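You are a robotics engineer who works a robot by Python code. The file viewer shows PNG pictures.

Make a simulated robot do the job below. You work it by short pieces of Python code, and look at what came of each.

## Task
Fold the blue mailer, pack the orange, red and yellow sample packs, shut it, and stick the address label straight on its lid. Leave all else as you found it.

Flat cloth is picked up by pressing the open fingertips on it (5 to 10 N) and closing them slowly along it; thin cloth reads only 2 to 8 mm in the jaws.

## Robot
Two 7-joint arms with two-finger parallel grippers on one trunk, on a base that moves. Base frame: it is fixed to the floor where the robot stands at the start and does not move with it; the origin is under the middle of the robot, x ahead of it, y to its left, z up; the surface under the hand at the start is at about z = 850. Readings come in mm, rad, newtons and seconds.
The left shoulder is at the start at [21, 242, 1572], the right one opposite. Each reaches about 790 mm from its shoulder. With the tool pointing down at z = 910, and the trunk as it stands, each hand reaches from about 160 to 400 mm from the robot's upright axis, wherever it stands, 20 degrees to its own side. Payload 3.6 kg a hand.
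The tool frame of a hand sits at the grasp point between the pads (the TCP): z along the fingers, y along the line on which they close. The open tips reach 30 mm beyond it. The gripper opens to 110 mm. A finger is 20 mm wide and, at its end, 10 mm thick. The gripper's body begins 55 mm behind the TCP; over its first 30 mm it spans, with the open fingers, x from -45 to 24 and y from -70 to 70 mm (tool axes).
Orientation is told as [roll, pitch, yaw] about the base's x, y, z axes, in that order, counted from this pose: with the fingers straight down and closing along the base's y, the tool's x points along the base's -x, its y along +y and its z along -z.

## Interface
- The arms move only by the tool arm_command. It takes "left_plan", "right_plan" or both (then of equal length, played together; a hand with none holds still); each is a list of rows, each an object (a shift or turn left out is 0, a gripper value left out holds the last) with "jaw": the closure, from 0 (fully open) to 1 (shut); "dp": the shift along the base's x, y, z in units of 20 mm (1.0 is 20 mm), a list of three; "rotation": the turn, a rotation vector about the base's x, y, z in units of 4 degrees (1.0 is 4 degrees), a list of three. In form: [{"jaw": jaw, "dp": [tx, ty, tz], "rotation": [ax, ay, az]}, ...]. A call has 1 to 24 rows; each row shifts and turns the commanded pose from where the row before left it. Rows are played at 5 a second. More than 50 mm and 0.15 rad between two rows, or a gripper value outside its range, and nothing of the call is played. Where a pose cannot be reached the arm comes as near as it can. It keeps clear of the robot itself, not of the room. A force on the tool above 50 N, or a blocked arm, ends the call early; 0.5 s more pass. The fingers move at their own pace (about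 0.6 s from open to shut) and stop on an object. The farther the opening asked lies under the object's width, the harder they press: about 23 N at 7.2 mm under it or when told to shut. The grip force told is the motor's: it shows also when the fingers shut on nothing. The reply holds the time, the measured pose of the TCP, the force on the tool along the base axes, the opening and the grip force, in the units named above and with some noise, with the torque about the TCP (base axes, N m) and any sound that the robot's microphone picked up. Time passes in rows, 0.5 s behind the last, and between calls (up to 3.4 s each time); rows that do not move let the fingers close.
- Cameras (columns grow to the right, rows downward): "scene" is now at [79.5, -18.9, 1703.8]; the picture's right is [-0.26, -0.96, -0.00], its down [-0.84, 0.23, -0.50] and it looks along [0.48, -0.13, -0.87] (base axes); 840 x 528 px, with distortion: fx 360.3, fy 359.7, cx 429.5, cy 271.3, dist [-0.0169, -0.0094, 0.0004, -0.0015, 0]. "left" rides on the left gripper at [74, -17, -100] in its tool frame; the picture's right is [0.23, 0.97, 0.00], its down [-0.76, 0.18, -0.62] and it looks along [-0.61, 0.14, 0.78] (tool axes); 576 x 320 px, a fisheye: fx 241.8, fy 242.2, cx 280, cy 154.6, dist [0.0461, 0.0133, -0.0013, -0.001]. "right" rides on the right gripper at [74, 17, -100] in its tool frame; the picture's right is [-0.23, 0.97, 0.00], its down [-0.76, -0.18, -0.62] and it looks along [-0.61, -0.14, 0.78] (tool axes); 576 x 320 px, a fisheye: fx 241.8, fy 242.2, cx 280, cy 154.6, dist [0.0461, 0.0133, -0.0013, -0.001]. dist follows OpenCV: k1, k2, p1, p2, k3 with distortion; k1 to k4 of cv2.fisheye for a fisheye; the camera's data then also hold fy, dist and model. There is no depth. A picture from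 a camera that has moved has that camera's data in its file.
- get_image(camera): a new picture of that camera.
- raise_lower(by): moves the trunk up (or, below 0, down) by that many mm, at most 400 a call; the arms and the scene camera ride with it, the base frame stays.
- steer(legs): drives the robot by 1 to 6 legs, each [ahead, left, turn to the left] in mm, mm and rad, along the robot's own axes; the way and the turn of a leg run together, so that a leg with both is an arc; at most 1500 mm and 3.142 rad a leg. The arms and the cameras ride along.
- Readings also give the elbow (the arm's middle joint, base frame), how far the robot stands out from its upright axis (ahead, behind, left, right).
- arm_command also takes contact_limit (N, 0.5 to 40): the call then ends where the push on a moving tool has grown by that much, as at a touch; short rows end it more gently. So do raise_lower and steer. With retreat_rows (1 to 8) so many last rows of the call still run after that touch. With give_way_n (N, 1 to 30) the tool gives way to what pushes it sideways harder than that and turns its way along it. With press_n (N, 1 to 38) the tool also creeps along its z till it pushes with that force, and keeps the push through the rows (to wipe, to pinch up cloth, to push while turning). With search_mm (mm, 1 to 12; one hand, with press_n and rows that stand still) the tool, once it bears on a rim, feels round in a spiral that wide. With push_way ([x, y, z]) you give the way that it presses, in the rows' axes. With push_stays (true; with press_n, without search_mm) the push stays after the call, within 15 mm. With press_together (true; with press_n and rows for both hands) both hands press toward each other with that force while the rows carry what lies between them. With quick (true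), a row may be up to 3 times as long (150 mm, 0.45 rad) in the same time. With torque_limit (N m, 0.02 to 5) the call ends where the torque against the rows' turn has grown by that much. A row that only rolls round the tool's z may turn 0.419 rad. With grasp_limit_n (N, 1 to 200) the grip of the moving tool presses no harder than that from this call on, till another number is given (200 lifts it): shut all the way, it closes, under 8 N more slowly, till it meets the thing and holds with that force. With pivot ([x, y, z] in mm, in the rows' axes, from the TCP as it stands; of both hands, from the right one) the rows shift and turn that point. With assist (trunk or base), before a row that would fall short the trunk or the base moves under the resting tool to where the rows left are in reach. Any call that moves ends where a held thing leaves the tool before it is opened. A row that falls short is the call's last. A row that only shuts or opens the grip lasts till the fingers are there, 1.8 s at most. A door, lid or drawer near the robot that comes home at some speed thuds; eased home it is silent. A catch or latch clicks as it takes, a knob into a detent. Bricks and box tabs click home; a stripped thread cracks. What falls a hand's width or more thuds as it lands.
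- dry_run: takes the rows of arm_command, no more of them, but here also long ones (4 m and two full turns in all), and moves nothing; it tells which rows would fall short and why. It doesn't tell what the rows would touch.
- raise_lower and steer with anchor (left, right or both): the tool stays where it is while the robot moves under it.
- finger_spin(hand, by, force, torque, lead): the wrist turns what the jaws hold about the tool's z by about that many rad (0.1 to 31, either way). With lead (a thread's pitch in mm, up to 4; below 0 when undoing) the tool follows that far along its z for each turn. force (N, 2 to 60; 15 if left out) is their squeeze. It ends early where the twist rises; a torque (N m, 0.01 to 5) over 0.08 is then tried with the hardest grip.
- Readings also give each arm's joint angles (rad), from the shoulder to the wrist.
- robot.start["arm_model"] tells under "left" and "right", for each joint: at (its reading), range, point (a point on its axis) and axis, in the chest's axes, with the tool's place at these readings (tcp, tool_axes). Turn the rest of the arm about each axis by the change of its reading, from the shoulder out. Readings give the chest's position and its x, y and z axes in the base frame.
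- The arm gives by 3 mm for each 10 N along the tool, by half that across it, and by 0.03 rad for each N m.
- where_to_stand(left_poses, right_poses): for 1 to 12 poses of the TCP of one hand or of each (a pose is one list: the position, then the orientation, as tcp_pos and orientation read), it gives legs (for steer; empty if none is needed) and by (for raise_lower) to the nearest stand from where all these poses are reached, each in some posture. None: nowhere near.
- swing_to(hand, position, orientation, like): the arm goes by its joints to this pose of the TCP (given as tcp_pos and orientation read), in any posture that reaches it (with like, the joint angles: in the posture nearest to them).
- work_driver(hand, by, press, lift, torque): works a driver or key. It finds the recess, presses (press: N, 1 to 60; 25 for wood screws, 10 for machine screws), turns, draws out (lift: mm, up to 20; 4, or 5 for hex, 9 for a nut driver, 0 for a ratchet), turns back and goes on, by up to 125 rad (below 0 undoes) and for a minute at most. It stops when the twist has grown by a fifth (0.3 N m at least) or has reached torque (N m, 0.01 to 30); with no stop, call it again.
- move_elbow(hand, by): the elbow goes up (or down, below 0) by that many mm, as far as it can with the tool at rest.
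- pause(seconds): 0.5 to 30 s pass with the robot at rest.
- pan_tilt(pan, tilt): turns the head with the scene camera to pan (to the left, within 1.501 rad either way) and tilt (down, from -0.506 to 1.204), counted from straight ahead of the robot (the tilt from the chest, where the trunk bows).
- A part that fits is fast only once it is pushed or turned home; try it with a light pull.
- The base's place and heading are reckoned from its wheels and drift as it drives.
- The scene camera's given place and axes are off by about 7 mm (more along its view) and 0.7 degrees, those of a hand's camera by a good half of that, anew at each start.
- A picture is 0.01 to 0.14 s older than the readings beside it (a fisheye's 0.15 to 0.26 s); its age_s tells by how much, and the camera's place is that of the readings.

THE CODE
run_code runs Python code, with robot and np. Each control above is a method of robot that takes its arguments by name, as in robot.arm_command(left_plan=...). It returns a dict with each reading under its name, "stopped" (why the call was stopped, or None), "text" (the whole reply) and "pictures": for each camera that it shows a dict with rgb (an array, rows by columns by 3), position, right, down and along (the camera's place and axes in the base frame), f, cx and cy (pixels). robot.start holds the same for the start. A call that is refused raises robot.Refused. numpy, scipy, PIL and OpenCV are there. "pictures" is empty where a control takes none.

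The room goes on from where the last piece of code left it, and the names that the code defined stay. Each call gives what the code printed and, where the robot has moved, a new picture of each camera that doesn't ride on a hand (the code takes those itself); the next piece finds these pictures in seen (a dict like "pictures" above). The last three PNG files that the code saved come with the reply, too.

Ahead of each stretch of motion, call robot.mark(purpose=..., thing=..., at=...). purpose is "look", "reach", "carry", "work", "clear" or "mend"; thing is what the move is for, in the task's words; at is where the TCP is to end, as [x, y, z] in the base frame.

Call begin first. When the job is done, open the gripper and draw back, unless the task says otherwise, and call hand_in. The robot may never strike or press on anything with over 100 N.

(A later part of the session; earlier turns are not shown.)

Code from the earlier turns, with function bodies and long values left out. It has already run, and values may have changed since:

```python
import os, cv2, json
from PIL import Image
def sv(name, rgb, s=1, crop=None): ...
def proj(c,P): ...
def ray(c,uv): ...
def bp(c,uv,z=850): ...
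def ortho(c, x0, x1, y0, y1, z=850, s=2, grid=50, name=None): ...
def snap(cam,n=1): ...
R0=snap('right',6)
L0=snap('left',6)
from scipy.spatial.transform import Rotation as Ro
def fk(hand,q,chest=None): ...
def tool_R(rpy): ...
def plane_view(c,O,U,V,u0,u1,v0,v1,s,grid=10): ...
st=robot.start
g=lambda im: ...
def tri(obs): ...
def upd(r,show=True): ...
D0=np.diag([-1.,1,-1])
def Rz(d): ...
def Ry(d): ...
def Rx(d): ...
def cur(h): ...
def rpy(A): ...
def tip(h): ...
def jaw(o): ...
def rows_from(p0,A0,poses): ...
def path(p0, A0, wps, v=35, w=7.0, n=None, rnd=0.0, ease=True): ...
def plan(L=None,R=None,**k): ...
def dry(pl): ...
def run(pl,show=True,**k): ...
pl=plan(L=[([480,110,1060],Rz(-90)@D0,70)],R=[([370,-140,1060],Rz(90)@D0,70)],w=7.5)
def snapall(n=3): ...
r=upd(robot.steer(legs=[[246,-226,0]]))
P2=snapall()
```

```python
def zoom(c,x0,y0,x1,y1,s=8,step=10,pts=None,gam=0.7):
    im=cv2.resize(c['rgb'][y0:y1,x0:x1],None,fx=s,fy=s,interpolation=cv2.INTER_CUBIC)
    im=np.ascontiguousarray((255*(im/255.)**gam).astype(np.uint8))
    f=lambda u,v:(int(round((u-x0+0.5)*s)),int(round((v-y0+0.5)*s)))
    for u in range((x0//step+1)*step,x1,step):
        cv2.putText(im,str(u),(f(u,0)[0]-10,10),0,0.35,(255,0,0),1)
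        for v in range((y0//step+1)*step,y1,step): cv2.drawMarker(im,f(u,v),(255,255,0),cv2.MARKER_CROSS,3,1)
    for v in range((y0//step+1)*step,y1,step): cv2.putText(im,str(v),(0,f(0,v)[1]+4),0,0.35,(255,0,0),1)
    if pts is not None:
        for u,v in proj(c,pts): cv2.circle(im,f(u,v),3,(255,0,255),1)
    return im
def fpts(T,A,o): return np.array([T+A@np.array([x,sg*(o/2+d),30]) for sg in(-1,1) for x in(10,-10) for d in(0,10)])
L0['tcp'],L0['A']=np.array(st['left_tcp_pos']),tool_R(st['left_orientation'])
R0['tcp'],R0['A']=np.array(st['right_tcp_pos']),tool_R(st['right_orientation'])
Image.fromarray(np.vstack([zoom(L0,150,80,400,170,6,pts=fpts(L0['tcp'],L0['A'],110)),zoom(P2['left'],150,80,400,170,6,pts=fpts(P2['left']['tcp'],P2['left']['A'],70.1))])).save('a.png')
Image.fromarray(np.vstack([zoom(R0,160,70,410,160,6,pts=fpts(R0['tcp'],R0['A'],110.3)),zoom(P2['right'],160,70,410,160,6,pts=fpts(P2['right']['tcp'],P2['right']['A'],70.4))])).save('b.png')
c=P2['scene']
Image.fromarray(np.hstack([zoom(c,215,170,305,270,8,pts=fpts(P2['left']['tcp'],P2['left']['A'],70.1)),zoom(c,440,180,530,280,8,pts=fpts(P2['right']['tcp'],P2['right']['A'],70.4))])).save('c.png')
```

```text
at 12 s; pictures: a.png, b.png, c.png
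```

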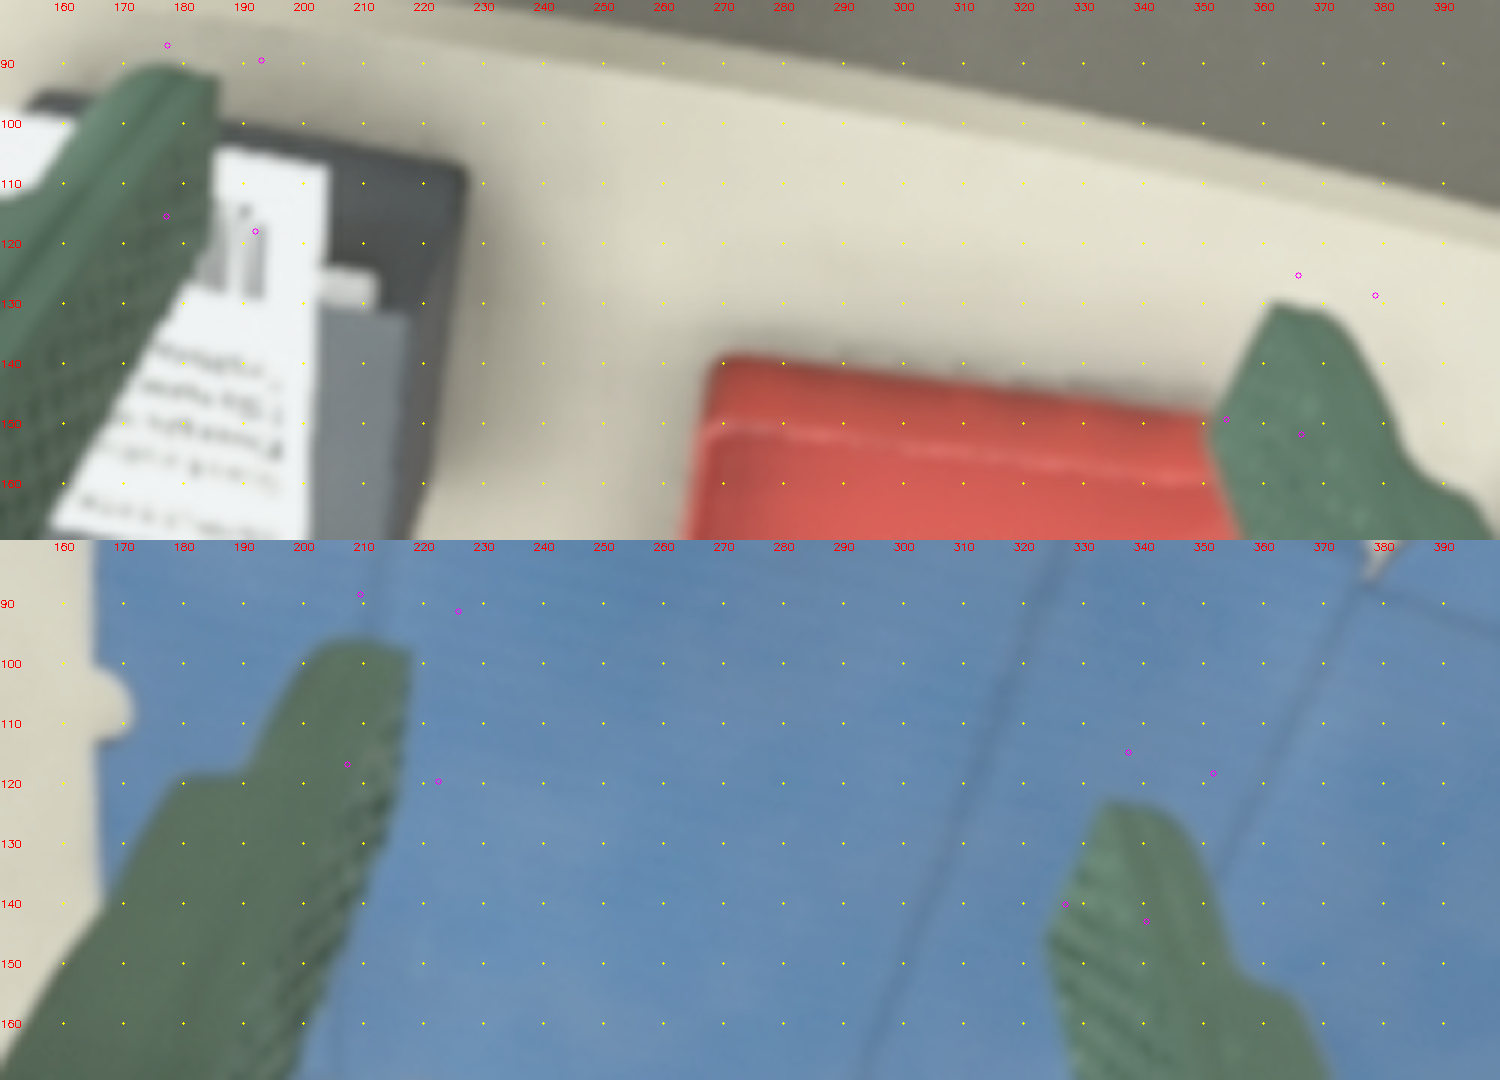

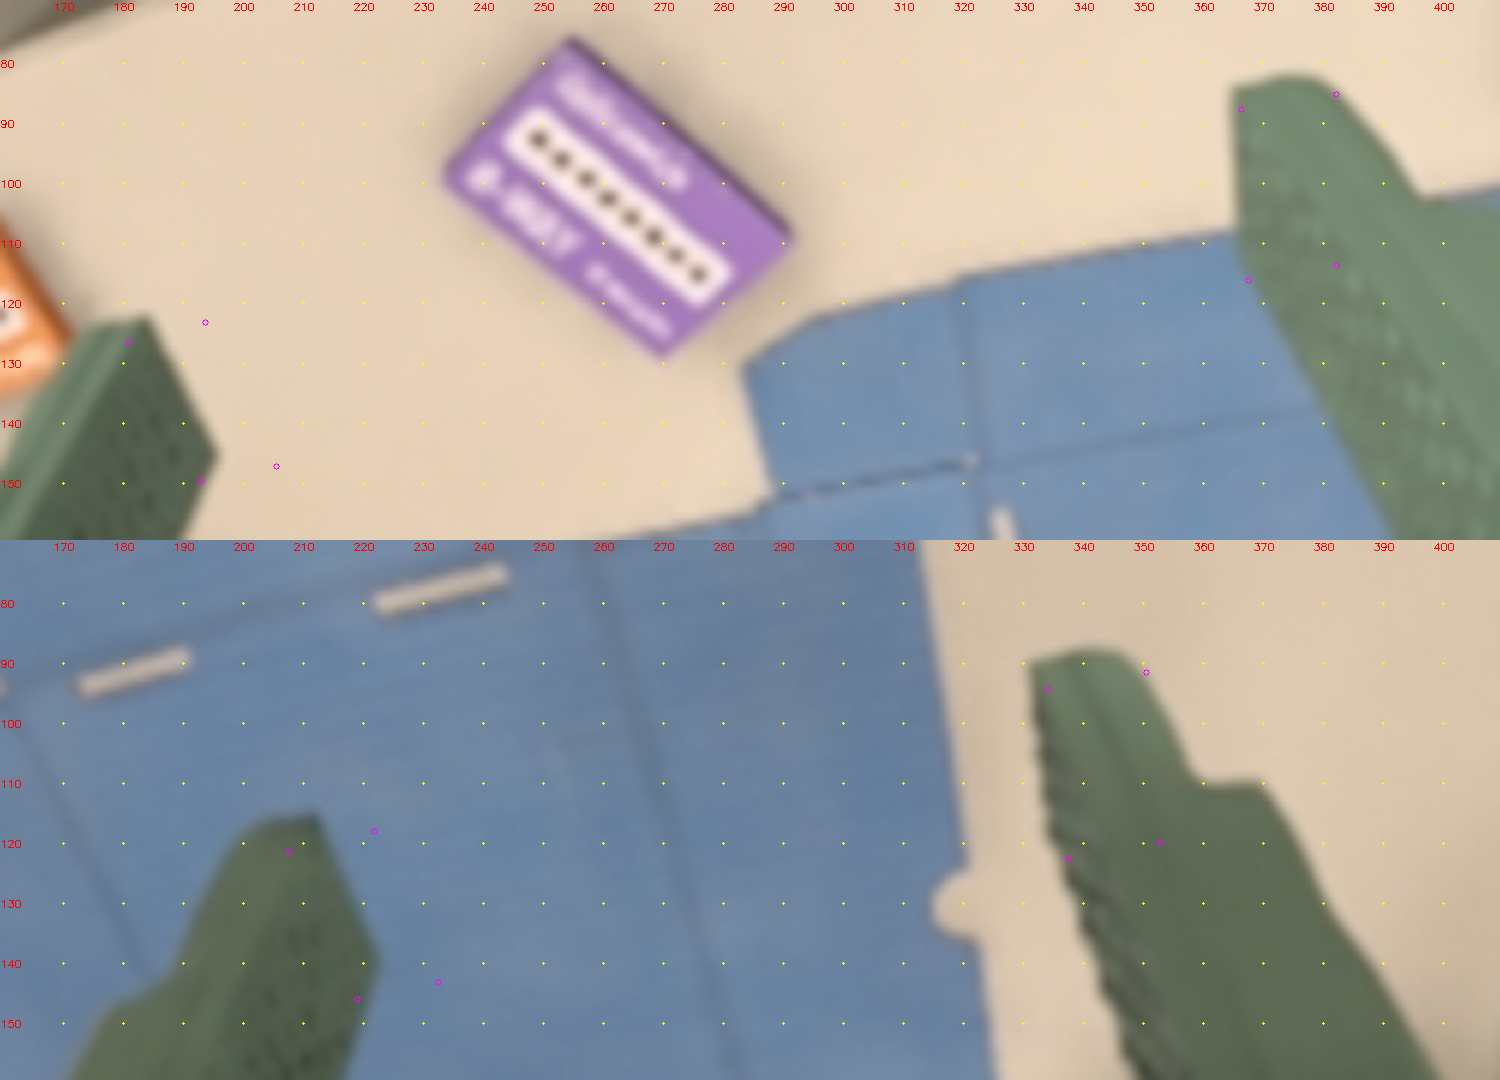

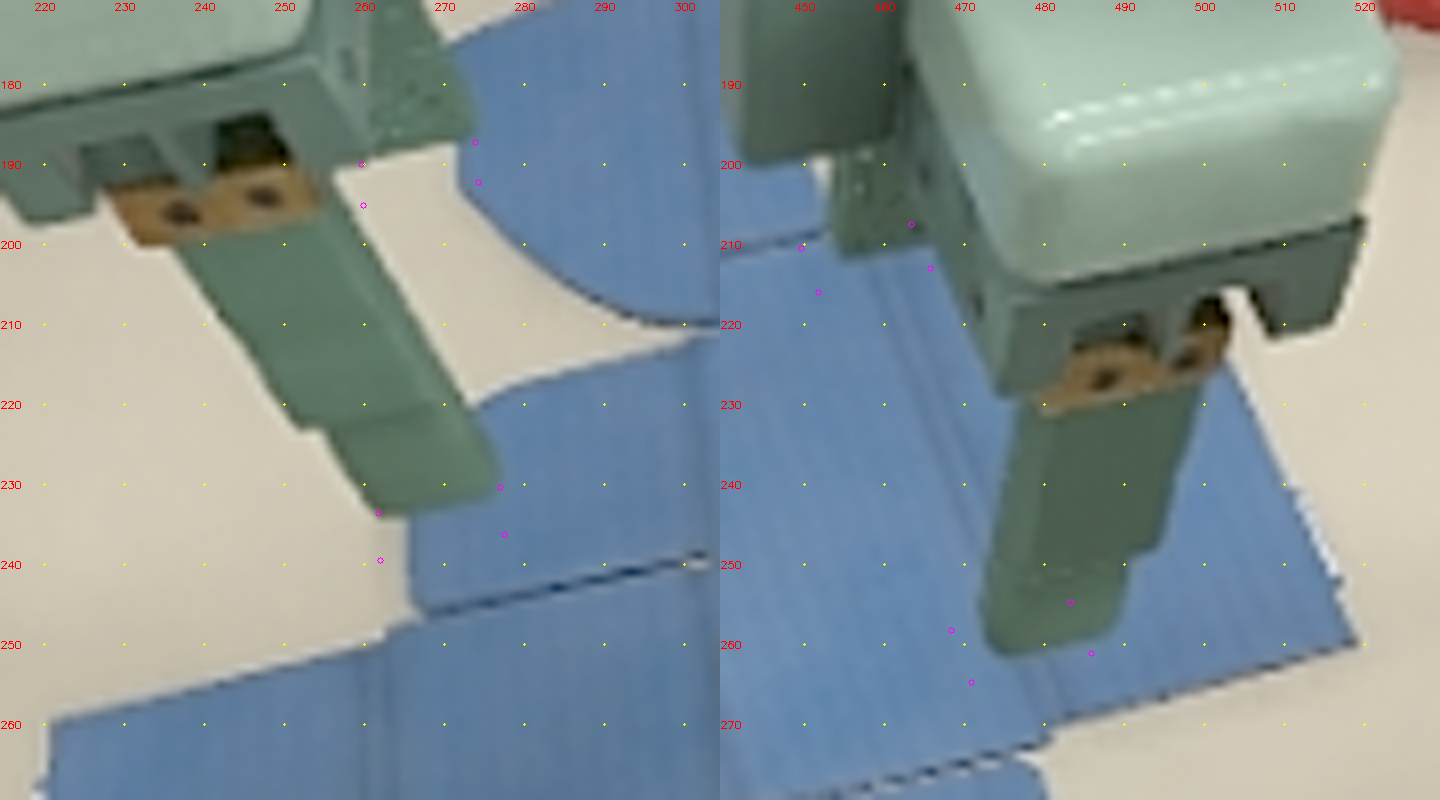

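```python
from scipy.optimize import least_squares
CAL={'scene':np.zeros(6),'left':np.zeros(6),'right':np.zeros(6)}
def corr(c,k):
    B=np.array([c['right'],c['down'],c['along']]).T
    U,_,Vt=np.linalg.svd(B); B=U@Vt
    d=dict(c); d['position']=c['position']+B@k[:3]; B2=B@Ro.from_rotvec(np.radians(k[3:])).as_matrix()
    d['right'],d['down'],d['along']=B2.T; return d
OBS=[] # cam, pic, feature(name or xyz), uv, sigma
def o2uv(c,px,x1=1110,y1=80,z=852,s=2): return proj(c,[x1-px[1]/s,y1-px[0]/s,z])[0]
F={'scene':dict(sLB=(390,690),sLF=(387.5,851),sRB=(834,695),sRF=(831,855),notch=(606,1046),wR=(957,243),lL=(407,182),lR=(832,186),eRF=(979,1036)),
'left':dict(sLB=(397,706),sLF=(395,861),sRB=(838,709),sRF=(836,867),notch=(611,1055),lL=(414,198),lR=(836,203)),
'right':dict(sLB=(398,693),sLF=(396,851),sRB=(838,696),sRF=(836,853),notch=(615,1043),wR=(955,250),lR=(834,189),lL=(411,186),eRF=(981,1031))}
for cam in F:
    for n,px in F[cam].items(): OBS.append((cam,P2[cam],n,o2uv(P2[cam],px),0.5 if n[0] in 'sn' else 0.9))
def fp(c,x,y): return c['tcp']+c['A']@np.array([x,y,30.])
for cam,c,o,l in [('left',L0,110,[((10,-1),(186,92.2)),((10,1),(361.5,129.5)),((-10,1),(350.3,151.5))]),
                  ('left',P2['left'],70.1,[((10,-1),(218.3,97.5)),((10,1),(333,122.3)),((-10,1),(323,145.5))]),
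                  ('right',R0,110.3,[((10,-1),(184,122)),((-10,-1),(196,145)),((10,1),(364.5,84))]),
                  ('right',P2['right'],70.4,[((10,-1),(212.3,114.7)),((-10,-1),(223,140)),((10,1),(330.8,89.7))])]:
    for (x,sg),uv in l: OBS.append((cam,c,fp(c,x,sg*o/2),np.array(uv),1.0))
OBS.append(('scene',P2['scene'],fp(P2['left'],-10,35),np.array([274,187.]),0.8))
OBS.append(('scene',P2['scene'],fp(P2['right'],-10,-35.2),np.array([455,212.]),0.8))
ZT=[852,2.0]
def bundle():
    names=sorted({o[2] for o in OBS if isinstance(o[2],str)})
    X0=[]
    for n in names:
        o=[o for o in OBS if isinstance(o[2],str) and o[2]==n][0]; X0+=list(bp(o[1],[o[3]],ZT[0])[0][:2])
    def res(x):
        K={c:x[6*i:6*i+6] for i,c in enumerate(CAL)}; z=x[18]; Fx={n:np.r_[x[19+2*i:21+2*i],z] for i,n in enumerate(names)}
        r=[]
        for cam,c,f,uv,sg in OBS: r+=list((proj(corr(c,K[cam]),Fx[f] if isinstance(f,str) else f)[0]-uv)/sg)
        for c in K:
            a,b=(7,0.7) if c=='scene' else (4,0.5); r+=list(K[c][:3]/a)+list(K[c][3:]/b)
        r.append((z-ZT[0])/ZT[1]); return np.array(r)
    s=least_squares(res,np.r_[np.zeros(18),ZT[0],X0])
    for i,c in enumerate(CAL): CAL[c]=s.x[6*i:6*i+6]; print(c,CAL[c].round(2))
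    print('z',s.x[18],'rms',np.sqrt(np.mean(s.fun**2)),'max',np.abs(s.fun).max()); Fx={n:s.x[19+2*i:21+2*i] for i,n in enumerate(names)}
    print({n:v.round(1).tolist() for n,v in Fx.items()}); return Fx,s
FX,sol=bundle(); print(sol.fun.round(1))
def C(P,cam): return corr(P[cam],CAL[cam])
```

```text
scene [-3.24  2.99 10.5  -0.07  0.04 -0.3 ]
left [ 3.58 -2.27  1.86  0.37 -0.02 -0.21]
right [ 3.94  0.05  7.2  -0.28  0.04 -0.04]
z 850.1502246552072 rms 0.7153651905643976 max 2.8229671171196173
{'eRF': [591.8, -404.4], 'lL': [1010.1, -121.8], 'lR': [1008.3, -330.7], 'notch': [585.7, -221.8], 'sLB': [759.3, -114.6], 'sLF': [681.4, -113.8], 'sRB': [758.0, -332.9], 'sRF': [679.9, -332.1], 'wR': [979.3, -391.3]}
[ 0.1  0.4  0.  -0.8  0.2  0.5  0.4 -0.   0.5 -0.4 -0.3  0.6 -0.1 -0.5
  0.   0.  -0.5 -0.1  0.3 -0.  -0.8 -0.5 -0.   0.1  0.3 -0.2 -0.1  0.2
 -0.1 -0.3  0.2  0.2  0.1 -0.3 -0.5 -0.2 -0.3  0.3  0.2  0.2  0.3  0.8
 -0.5 -0.1  0.2 -0.1  0.1 -0.6  0.1 -0.3  0.5  1.8  0.2  0.7 -0.5  2.8
  1.1 -1.7 -0.2 -2.7 -0.7 -0.5 -0.3 -1.4  0.5  0.5 -0.4 -1.3  0.3  0.4
  1.2  1.4 -0.8  0.1 -0.7  0.3 -0.3  0.4 -0.5  0.4  1.5 -0.1  0.1 -0.4
  0.9 -0.6  0.5  0.7 -0.  -0.4  1.   0.   1.8 -0.6  0.1 -0.1 -0.9]
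at 12 s; pictures: none, as the robot has not moved
```

```python
BC=np.array([719.7,-223.3,850.3]); BY=-0.5
def bview(c,u0,u1,v0,v1,s=3,z=0,grid=20):
    Rb=Rz(BY); return plane_view(c,BC+[0,0,z],-Rb[:,1],-Rb[:,0],-v1,-v0,-u1,-u0,s,grid)
Image.fromarray(bview(C(P2,'scene'),-170,170,-10,290,4)).save('a.png')
Image.fromarray(bview(C(P2,'right'),-170,170,-290,10,4)).save('b.png')
Image.fromarray(bview(C(P2,'scene'),130,380,-200,200,3.5)).save('c.png')
```

```text
at 12 s; pictures: a.png, b.png, c.png
```

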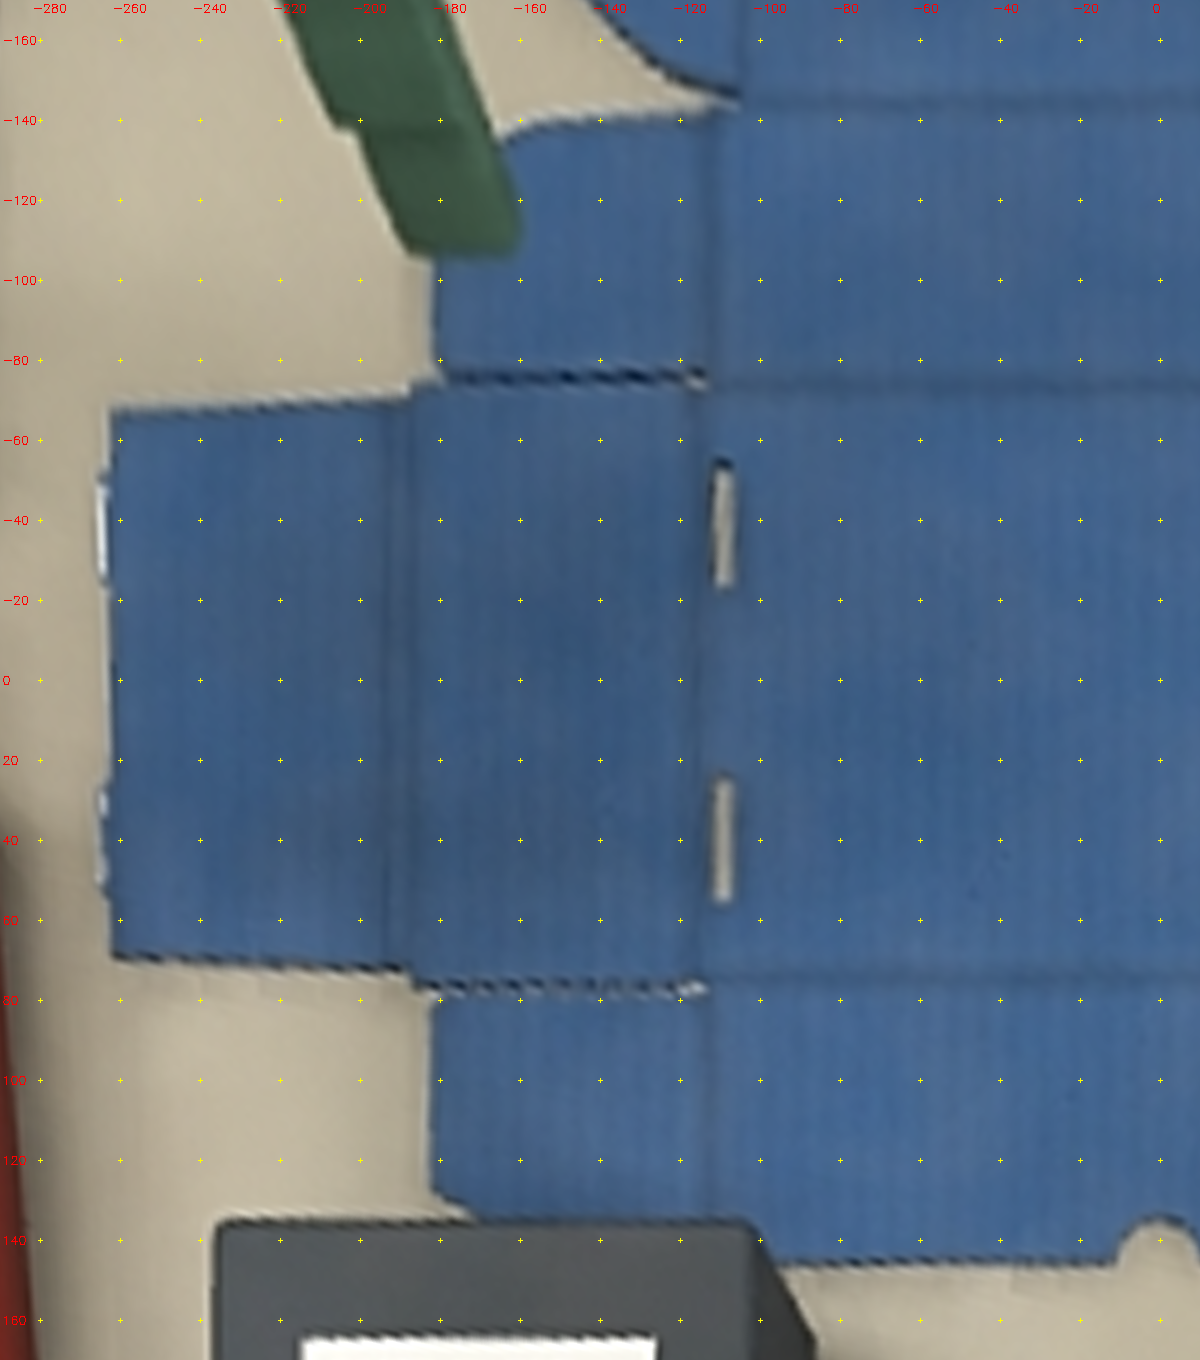

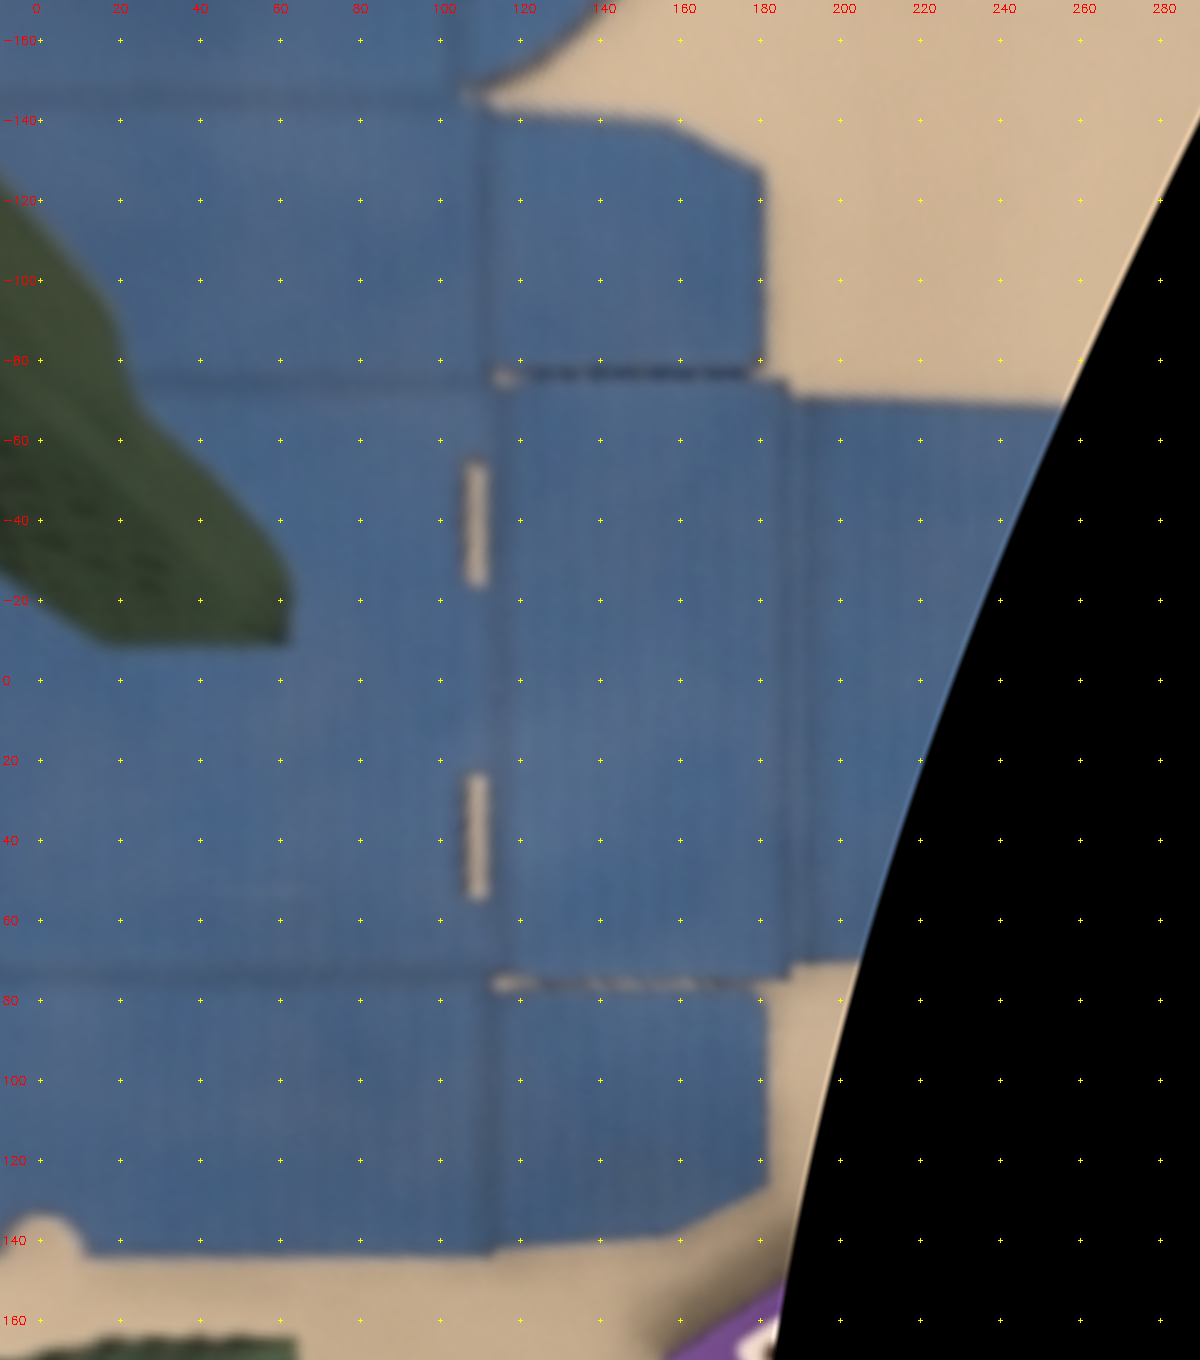

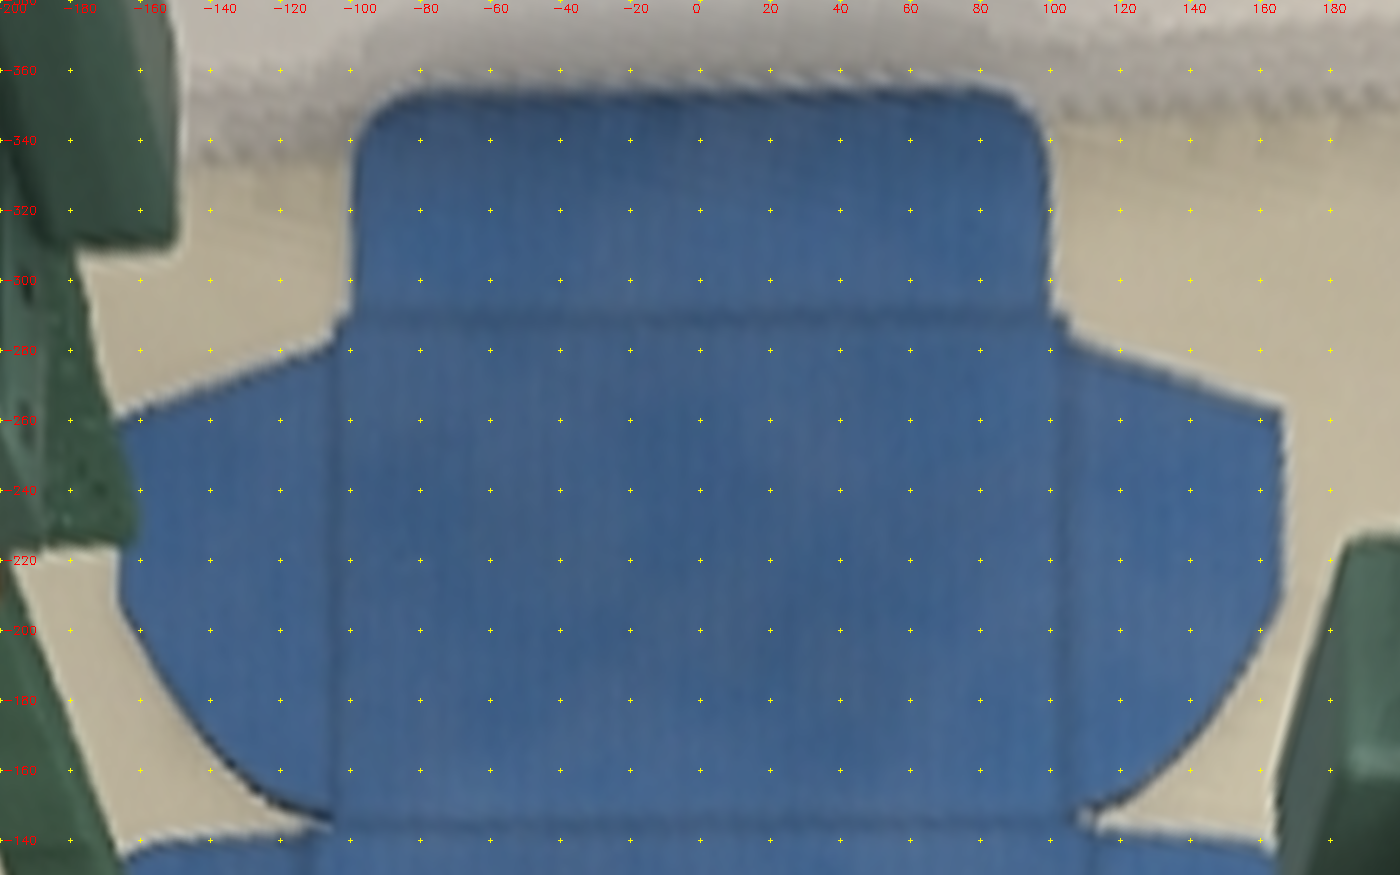

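```python
def W(u,v,z=0): return BC+Rz(BY)@np.array([u,v,z],float)
def Bf(p): return Rz(-BY)@(np.array(p,float)-BC)
def at(pt,A,loc=(0,0,30)): return np.array(pt,float)-A@np.array(loc,float)   # TCP so that tool point loc is at pt
def ptool(h,loc):
    p,A=cur(h); return p+A@np.array(loc,float)
AL=Rz(BY)@Rx(-15)@Rz(-90)@D0; print(AL.round(2))
AR=Rz(BY)@Ry(-2.5)@Rz(90)@D0; print(AR.round(2))
pL=at(W(22,80,8),AL,(10,0,30)); pR=at(W(-151,-32,6),AR,(0,55,30))
pl=plan(L=[(pL,AL,70)],R=[(pR,AR,110)],v=30); dry(pl); print(pL,pR)
robot.mark(purpose="reach",thing="blue mailer",at=pR.tolist())
r=run(pl)
P3=snapall(); sv('l.png',P3['left']['rgb'],2); sv('r.png',P3['right']['rgb'],2)
```

```text
[[ 0.01  1.   -0.  ]
 [ 0.97 -0.01 -0.26]
 [-0.26 -0.   -0.97]]
[[-0.01 -1.    0.04]
 [-1.    0.01 -0.  ]
 [-0.   -0.04 -1.  ]]
8 rows: every row is in reach
[ 742.38075109 -145.3896447   889.86596524] [ 622.06352864 -254.44915793  888.67051295]
t=14.8 stopped=None
 l p=[742.8, -146.1, 890.1] o=[0.0, -15.2, -90.5] F=[0.1, 0.2, 1.3] M=[-0.02, -0.01, 0.01] open=70.1 gf=0.0 elbow=[495.7, 51.9, 1053.8]
 r p=[621.1, -253.9, 889.4] o=[-2.3, -0.1, 89.2] F=[-0.1, 0.2, -0.4] M=[0.0, 0.0, -0.03] open=109.9 gf=0.2 elbow=[531.5, -532.8, 1094.6] ["left joints allow a turn about the tool's z of: [2.618, -3.491]", "right joints allow a turn about the tool's z of: [2.618, -3.316]"]
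at 15 s; pictures: scene, l.png, r.png
```

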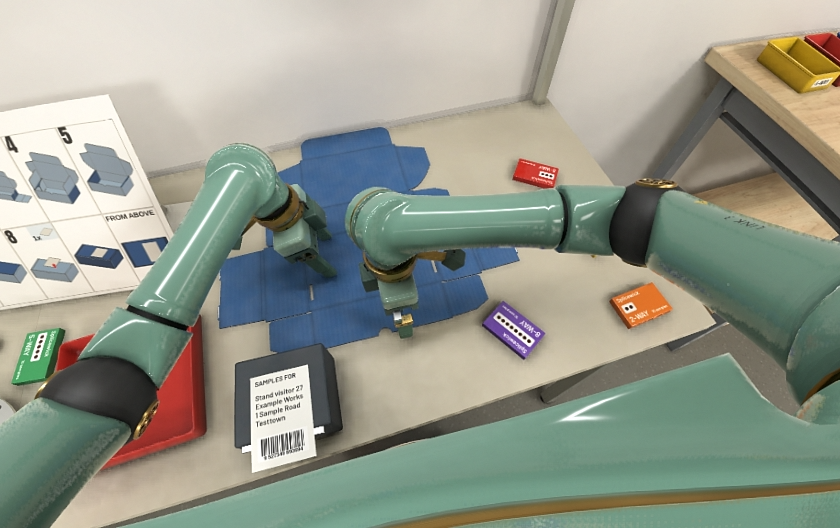

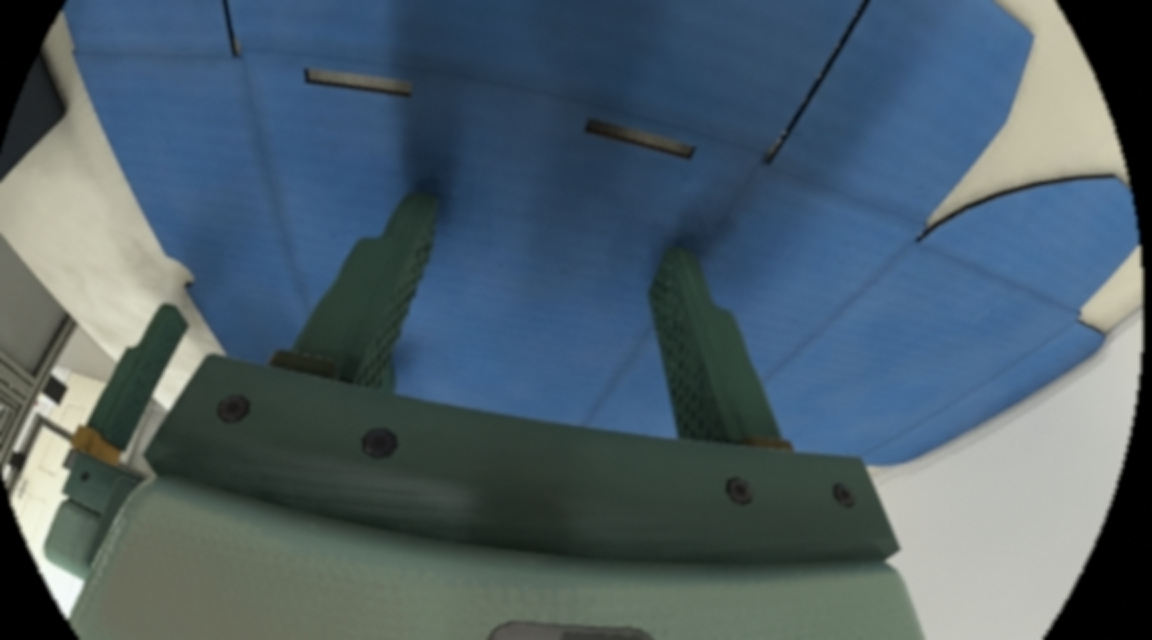

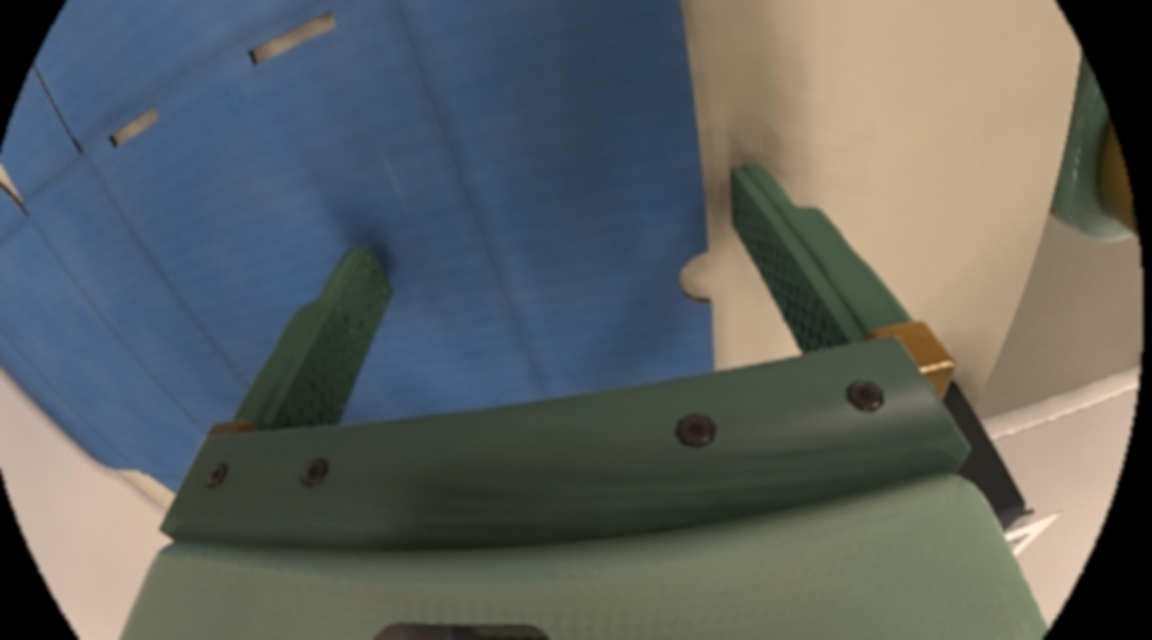

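```python
def steps(h,d,n,**k):
    return {h+'_plan':[dict(dp=(np.array(d,float)/20).tolist(),**k) for i in range(n)]}
robot.mark(purpose="work",thing="blue mailer",at=(pL-[0,0,8]).tolist())
r=run(steps('left',[0,0,-1.2],12),contact_limit=3); print('left tip',Bf(ptool('left',(10,0,30))))
r=run(steps('left',[0,0,0],5),press_n=20,push_way=[0,0,-1],push_stays=True); print('left tip',Bf(ptool('left',(10,0,30))))
robot.mark(purpose="reach",thing="blue mailer front wall",at=(pR-[0,0,8]).tolist())
r=run(steps('right',[0,0,-0.7],20),contact_limit=2); print('right toe',Bf(ptool('right',(0,55,30))),'inner',Bf(ptool('right',(0,-55,30))))
```

```text
t=16.9 stopped=stopped in row 8 (left hand): the force on the tool changed by as much as was asked; the commanded pose now lies on the row's line, as far along as the tool got
 l p=[742.1, -145.3, 884.2] o=[0.0, -15.2, -90.5] F=[0.1, -0.5, 1.5] M=[-0.03, 0.01, 0.07] open=70.0 gf=0.0 elbow=[494.8, 52.8, 1052.3]
 r p=[621.0, -253.9, 889.5] o=[-2.3, -0.1, 89.2] F=[0.1, -0.1, -0.1] M=[-0.05, -0.02, -0.01] open=109.9 gf=0.1 elbow=[531.5, -532.8, 1094.6] ["left joints allow a turn about the tool's z of: [2.618, -3.491]", "stopped in row 8 (left hand): the force on the tool changed by as much as was asked; the commanded pose now lies on the row's line, as far along as the tool got"]
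left tip [21.71755579 79.95457836  2.32635443]
t=18.1 stopped=None
 l p=[742.2, -145.3, 883.9] o=[0.0, -15.4, -90.5] F=[-4.6, 2.6, 23.5] M=[0.1, 0.21, 0.0] open=70.0 gf=0.1 elbow=[495.1, 50.4, 1051.7]
 r p=[618.8, -253.9, 890.5] o=[-2.4, -0.1, 89.2] F=[-0.4, 0.5, 0.2] M=[-0.03, -0.02, -0.01] open=109.9 gf=0.1 elbow=[526.4, -529.7, 1096.6] ["left joints allow a turn about the tool's z of: [2.618, -3.665]"]
left tip [21.81758501 79.89230025  2.02289343]
t=21.6 stopped=stopped in row 15 (right hand): the force on the tool changed by as much as was asked; the commanded pose now lies on the row's line, as far along as the tool got
 l p=[742.2, -145.3, 883.9] o=[0.0, -15.2, -90.5] F=[-5.5, 2.1, 22.0] M=[0.11, 0.23, 0.0] open=70.0 gf=0.0 elbow=[495.1, 50.4, 1051.7]
 r p=[619.9, -253.8, 882.7] o=[-2.4, -0.1, 89.2] F=[1.1, 0.0, 0.4] M=[0.01, -0.01, 0.03] open=109.9 gf=0.0 elbow=[527.4, -531.1, 1092.6] ["right joints allow a turn about the tool's z of: [2.618, -3.316]", "stopped in row 15 (right hand): the force on the tool changed by as much as was asked; the commanded pose now lies on the row's line, as far along as the tool got"]
right toe [-1.53220891e+02 -3.10329826e+01  1.17199756e-01] inner [-43.31935573 -31.59939043   4.73583236]
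at 22 s; pictures: scene
```

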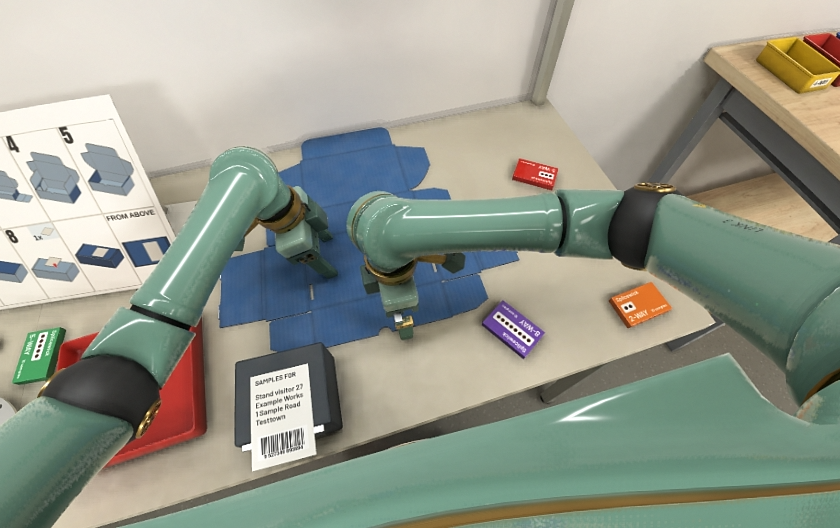

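```python
BC=np.array([719.7,-223.3,850.3])  # z = table
pl=steps('right',[0.7,0,0],16); pl['right_plan'].insert(0,{'dp':[0.15,0,0]})
r=run(pl,contact_limit=3); print('right toe',Bf(ptool('right',(0,55,30))))
P4=snapall(2); Image.fromarray(zoom(P4['right'],300,40,440,180,6)).save('r.png')
```

```text
t=22.6 stopped=stopped in row 2 (right hand): the force on the tool changed by as much as was asked; the commanded pose now lies on the row's line, as far along as the tool got
 l p=[742.2, -145.3, 883.9] o=[0.0, -15.2, -90.5] F=[-5.0, 2.9, 20.5] M=[0.14, 0.19, -0.04] open=70.0 gf=0.1 elbow=[495.1, 50.4, 1051.7]
 r p=[620.1, -254.1, 882.8] o=[-2.4, -0.1, 89.2] F=[0.7, -0.3, -0.2] M=[0.03, -0.01, 0.01] open=109.9 gf=0.1 elbow=[528.8, -530.4, 1092.8] ["right joints allow a turn about the tool's z of: [2.618, -3.316]", "stopped in row 2 (right hand): the force on the tool changed by as much as was asked; the commanded pose now lies on the row's line, as far along as the tool got"]
right toe [-153.01828047  -31.33122586    0.21719976]
at 23 s; pictures: scene, r.png
```

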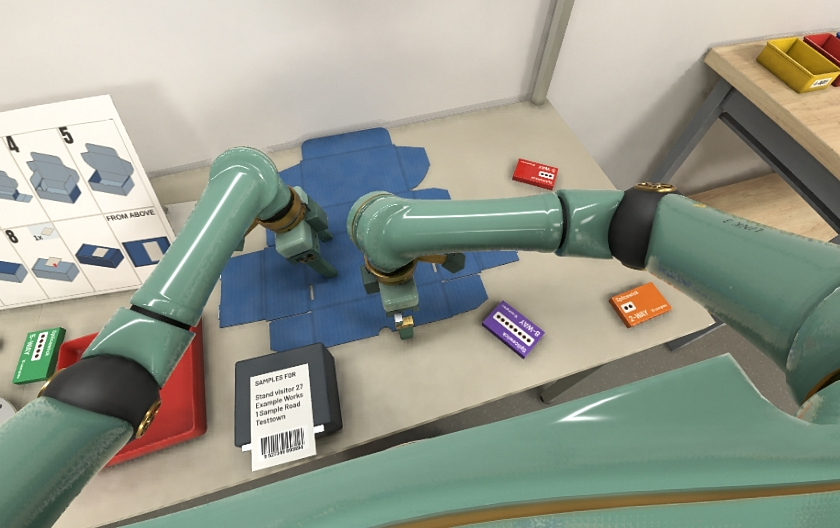

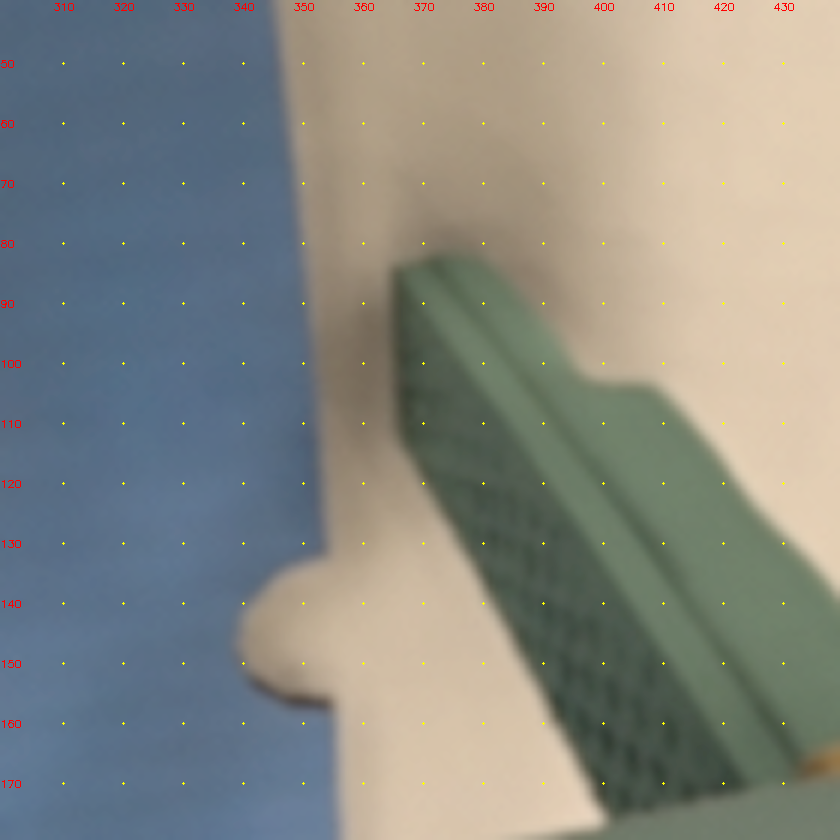

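```python
pl=steps('right',[0.7,0,0],14); pl['right_plan']=[{'dp':[0,0,0.02]},{'dp':[0.1,0,0]},{'dp':[0.1,0,0]}]+pl['right_plan']
r=run(pl,contact_limit=4); print('right toe',Bf(ptool('right',(0,55,30))))
P4=snapall(2); Image.fromarray(zoom(P4['right'],300,40,440,180,6)).save('r.png')
```

```text
t=25.5 stopped=stopped in row 12 (right hand): the force on the tool changed by as much as was asked; the commanded pose now lies on the row's line, as far along as the tool got
 l p=[742.5, -145.3, 883.9] o=[0.1, -15.4, -90.5] F=[-2.3, 1.9, 18.7] M=[0.08, 0.19, 0.02] open=70.0 gf=0.0 elbow=[493.8, 52.0, 1049.6]
 r p=[626.7, -254.6, 883.2] o=[-2.2, 0.0, 89.3] F=[-1.2, -0.2, 0.5] M=[-0.03, 0.05, 0.0] open=109.9 gf=0.0 elbow=[530.9, -527.8, 1096.3] ["right joints allow a turn about the tool's z of: [2.618, -3.316]", "stopped in row 12 (right hand): the force on the tool changed by as much as was asked; the commanded pose now lies on the row's line, as far along as the tool got"]
right toe [-146.51153924  -31.94526282    0.77835582]
at 25 s; pictures: scene, r.png
```

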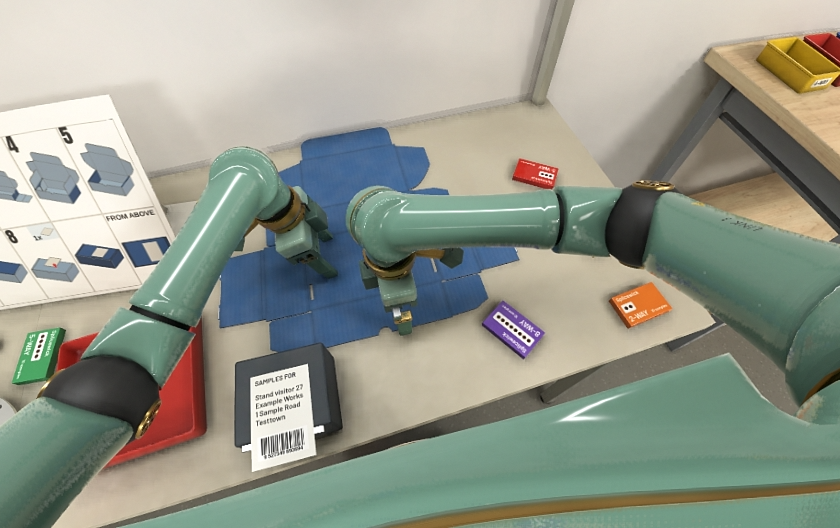

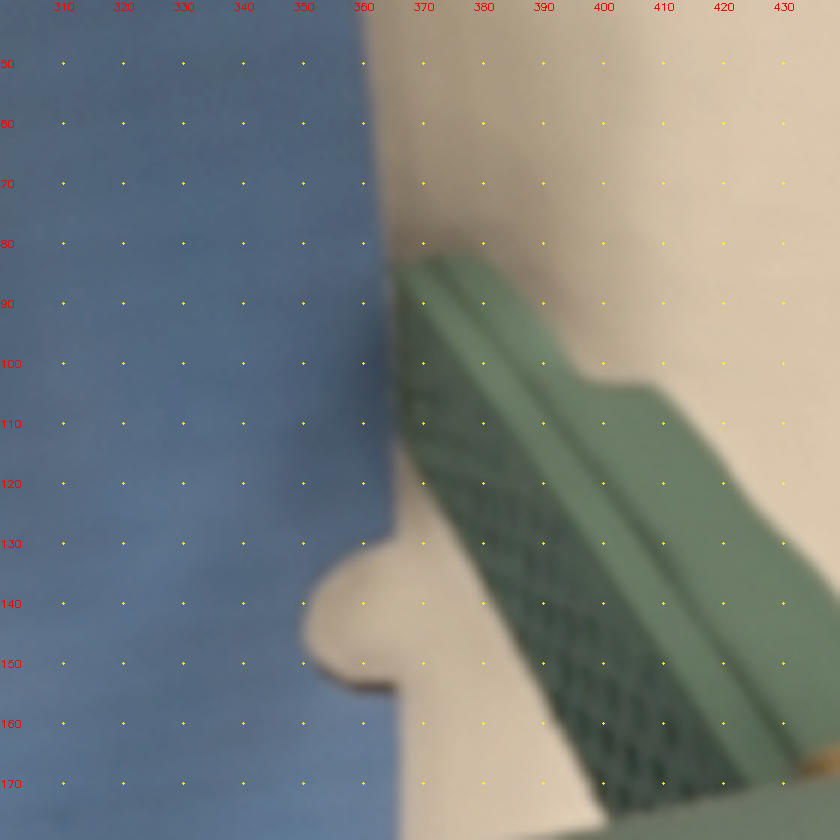

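```python
t0=Bf(ptool('right',(0,55,30))); Rr=-74-t0[0]
poses=[]
ths=[0,0,0,0.7,2,4,6.5,9,12,15,18,21,24,27,30]
for i,th in enumerate(ths):
    A=Rz(BY)@Ry(-2.3-max(0,th-8)*0.5)@Rz(90)@D0
    poses.append((at(W(-74-Rr*np.cos(np.radians(th)),t0[1],t0[2]-0.3+Rr*np.sin(np.radians(th))),A,(0,55,30)),A,None))
pl={'right_plan':rows_from(*cur('right'),poses)}; dry(pl)
robot.mark(purpose="work",thing="blue mailer front wall",at=poses[-1][0].tolist())
r=run(pl,press_n=6,push_way=[1,0,0]); print('right toe',Bf(ptool('right',(0,55,30))))
P5=snapall(2); sv('l.png',P5['left']['rgb'],2); sv('r.png',P5['right']['rgb'],2)
```

```text
15 rows: every row is in reach
t=29.0 stopped=None
 l p=[742.9, -144.7, 885.2] o=[0.2, -15.4, -90.2] F=[-0.2, 0.8, 20.2] M=[0.09, 0.18, 0.18] open=70.0 gf=0.0 elbow=[493.8, 52.0, 1049.6]
 r p=[643.7, -253.7, 928.7] o=[-13.3, -0.2, 89.4] F=[0.0, 0.3, 0.5] M=[0.01, 0.02, 0.04] open=109.9 gf=0.0 elbow=[540.8, -536.3, 1114.3] ["right joints allow a turn about the tool's z of: [2.967, -3.491]"]
right toe [-122.36039366  -30.88665529   36.55809155]
at 29 s; pictures: scene, l.png, r.png
```

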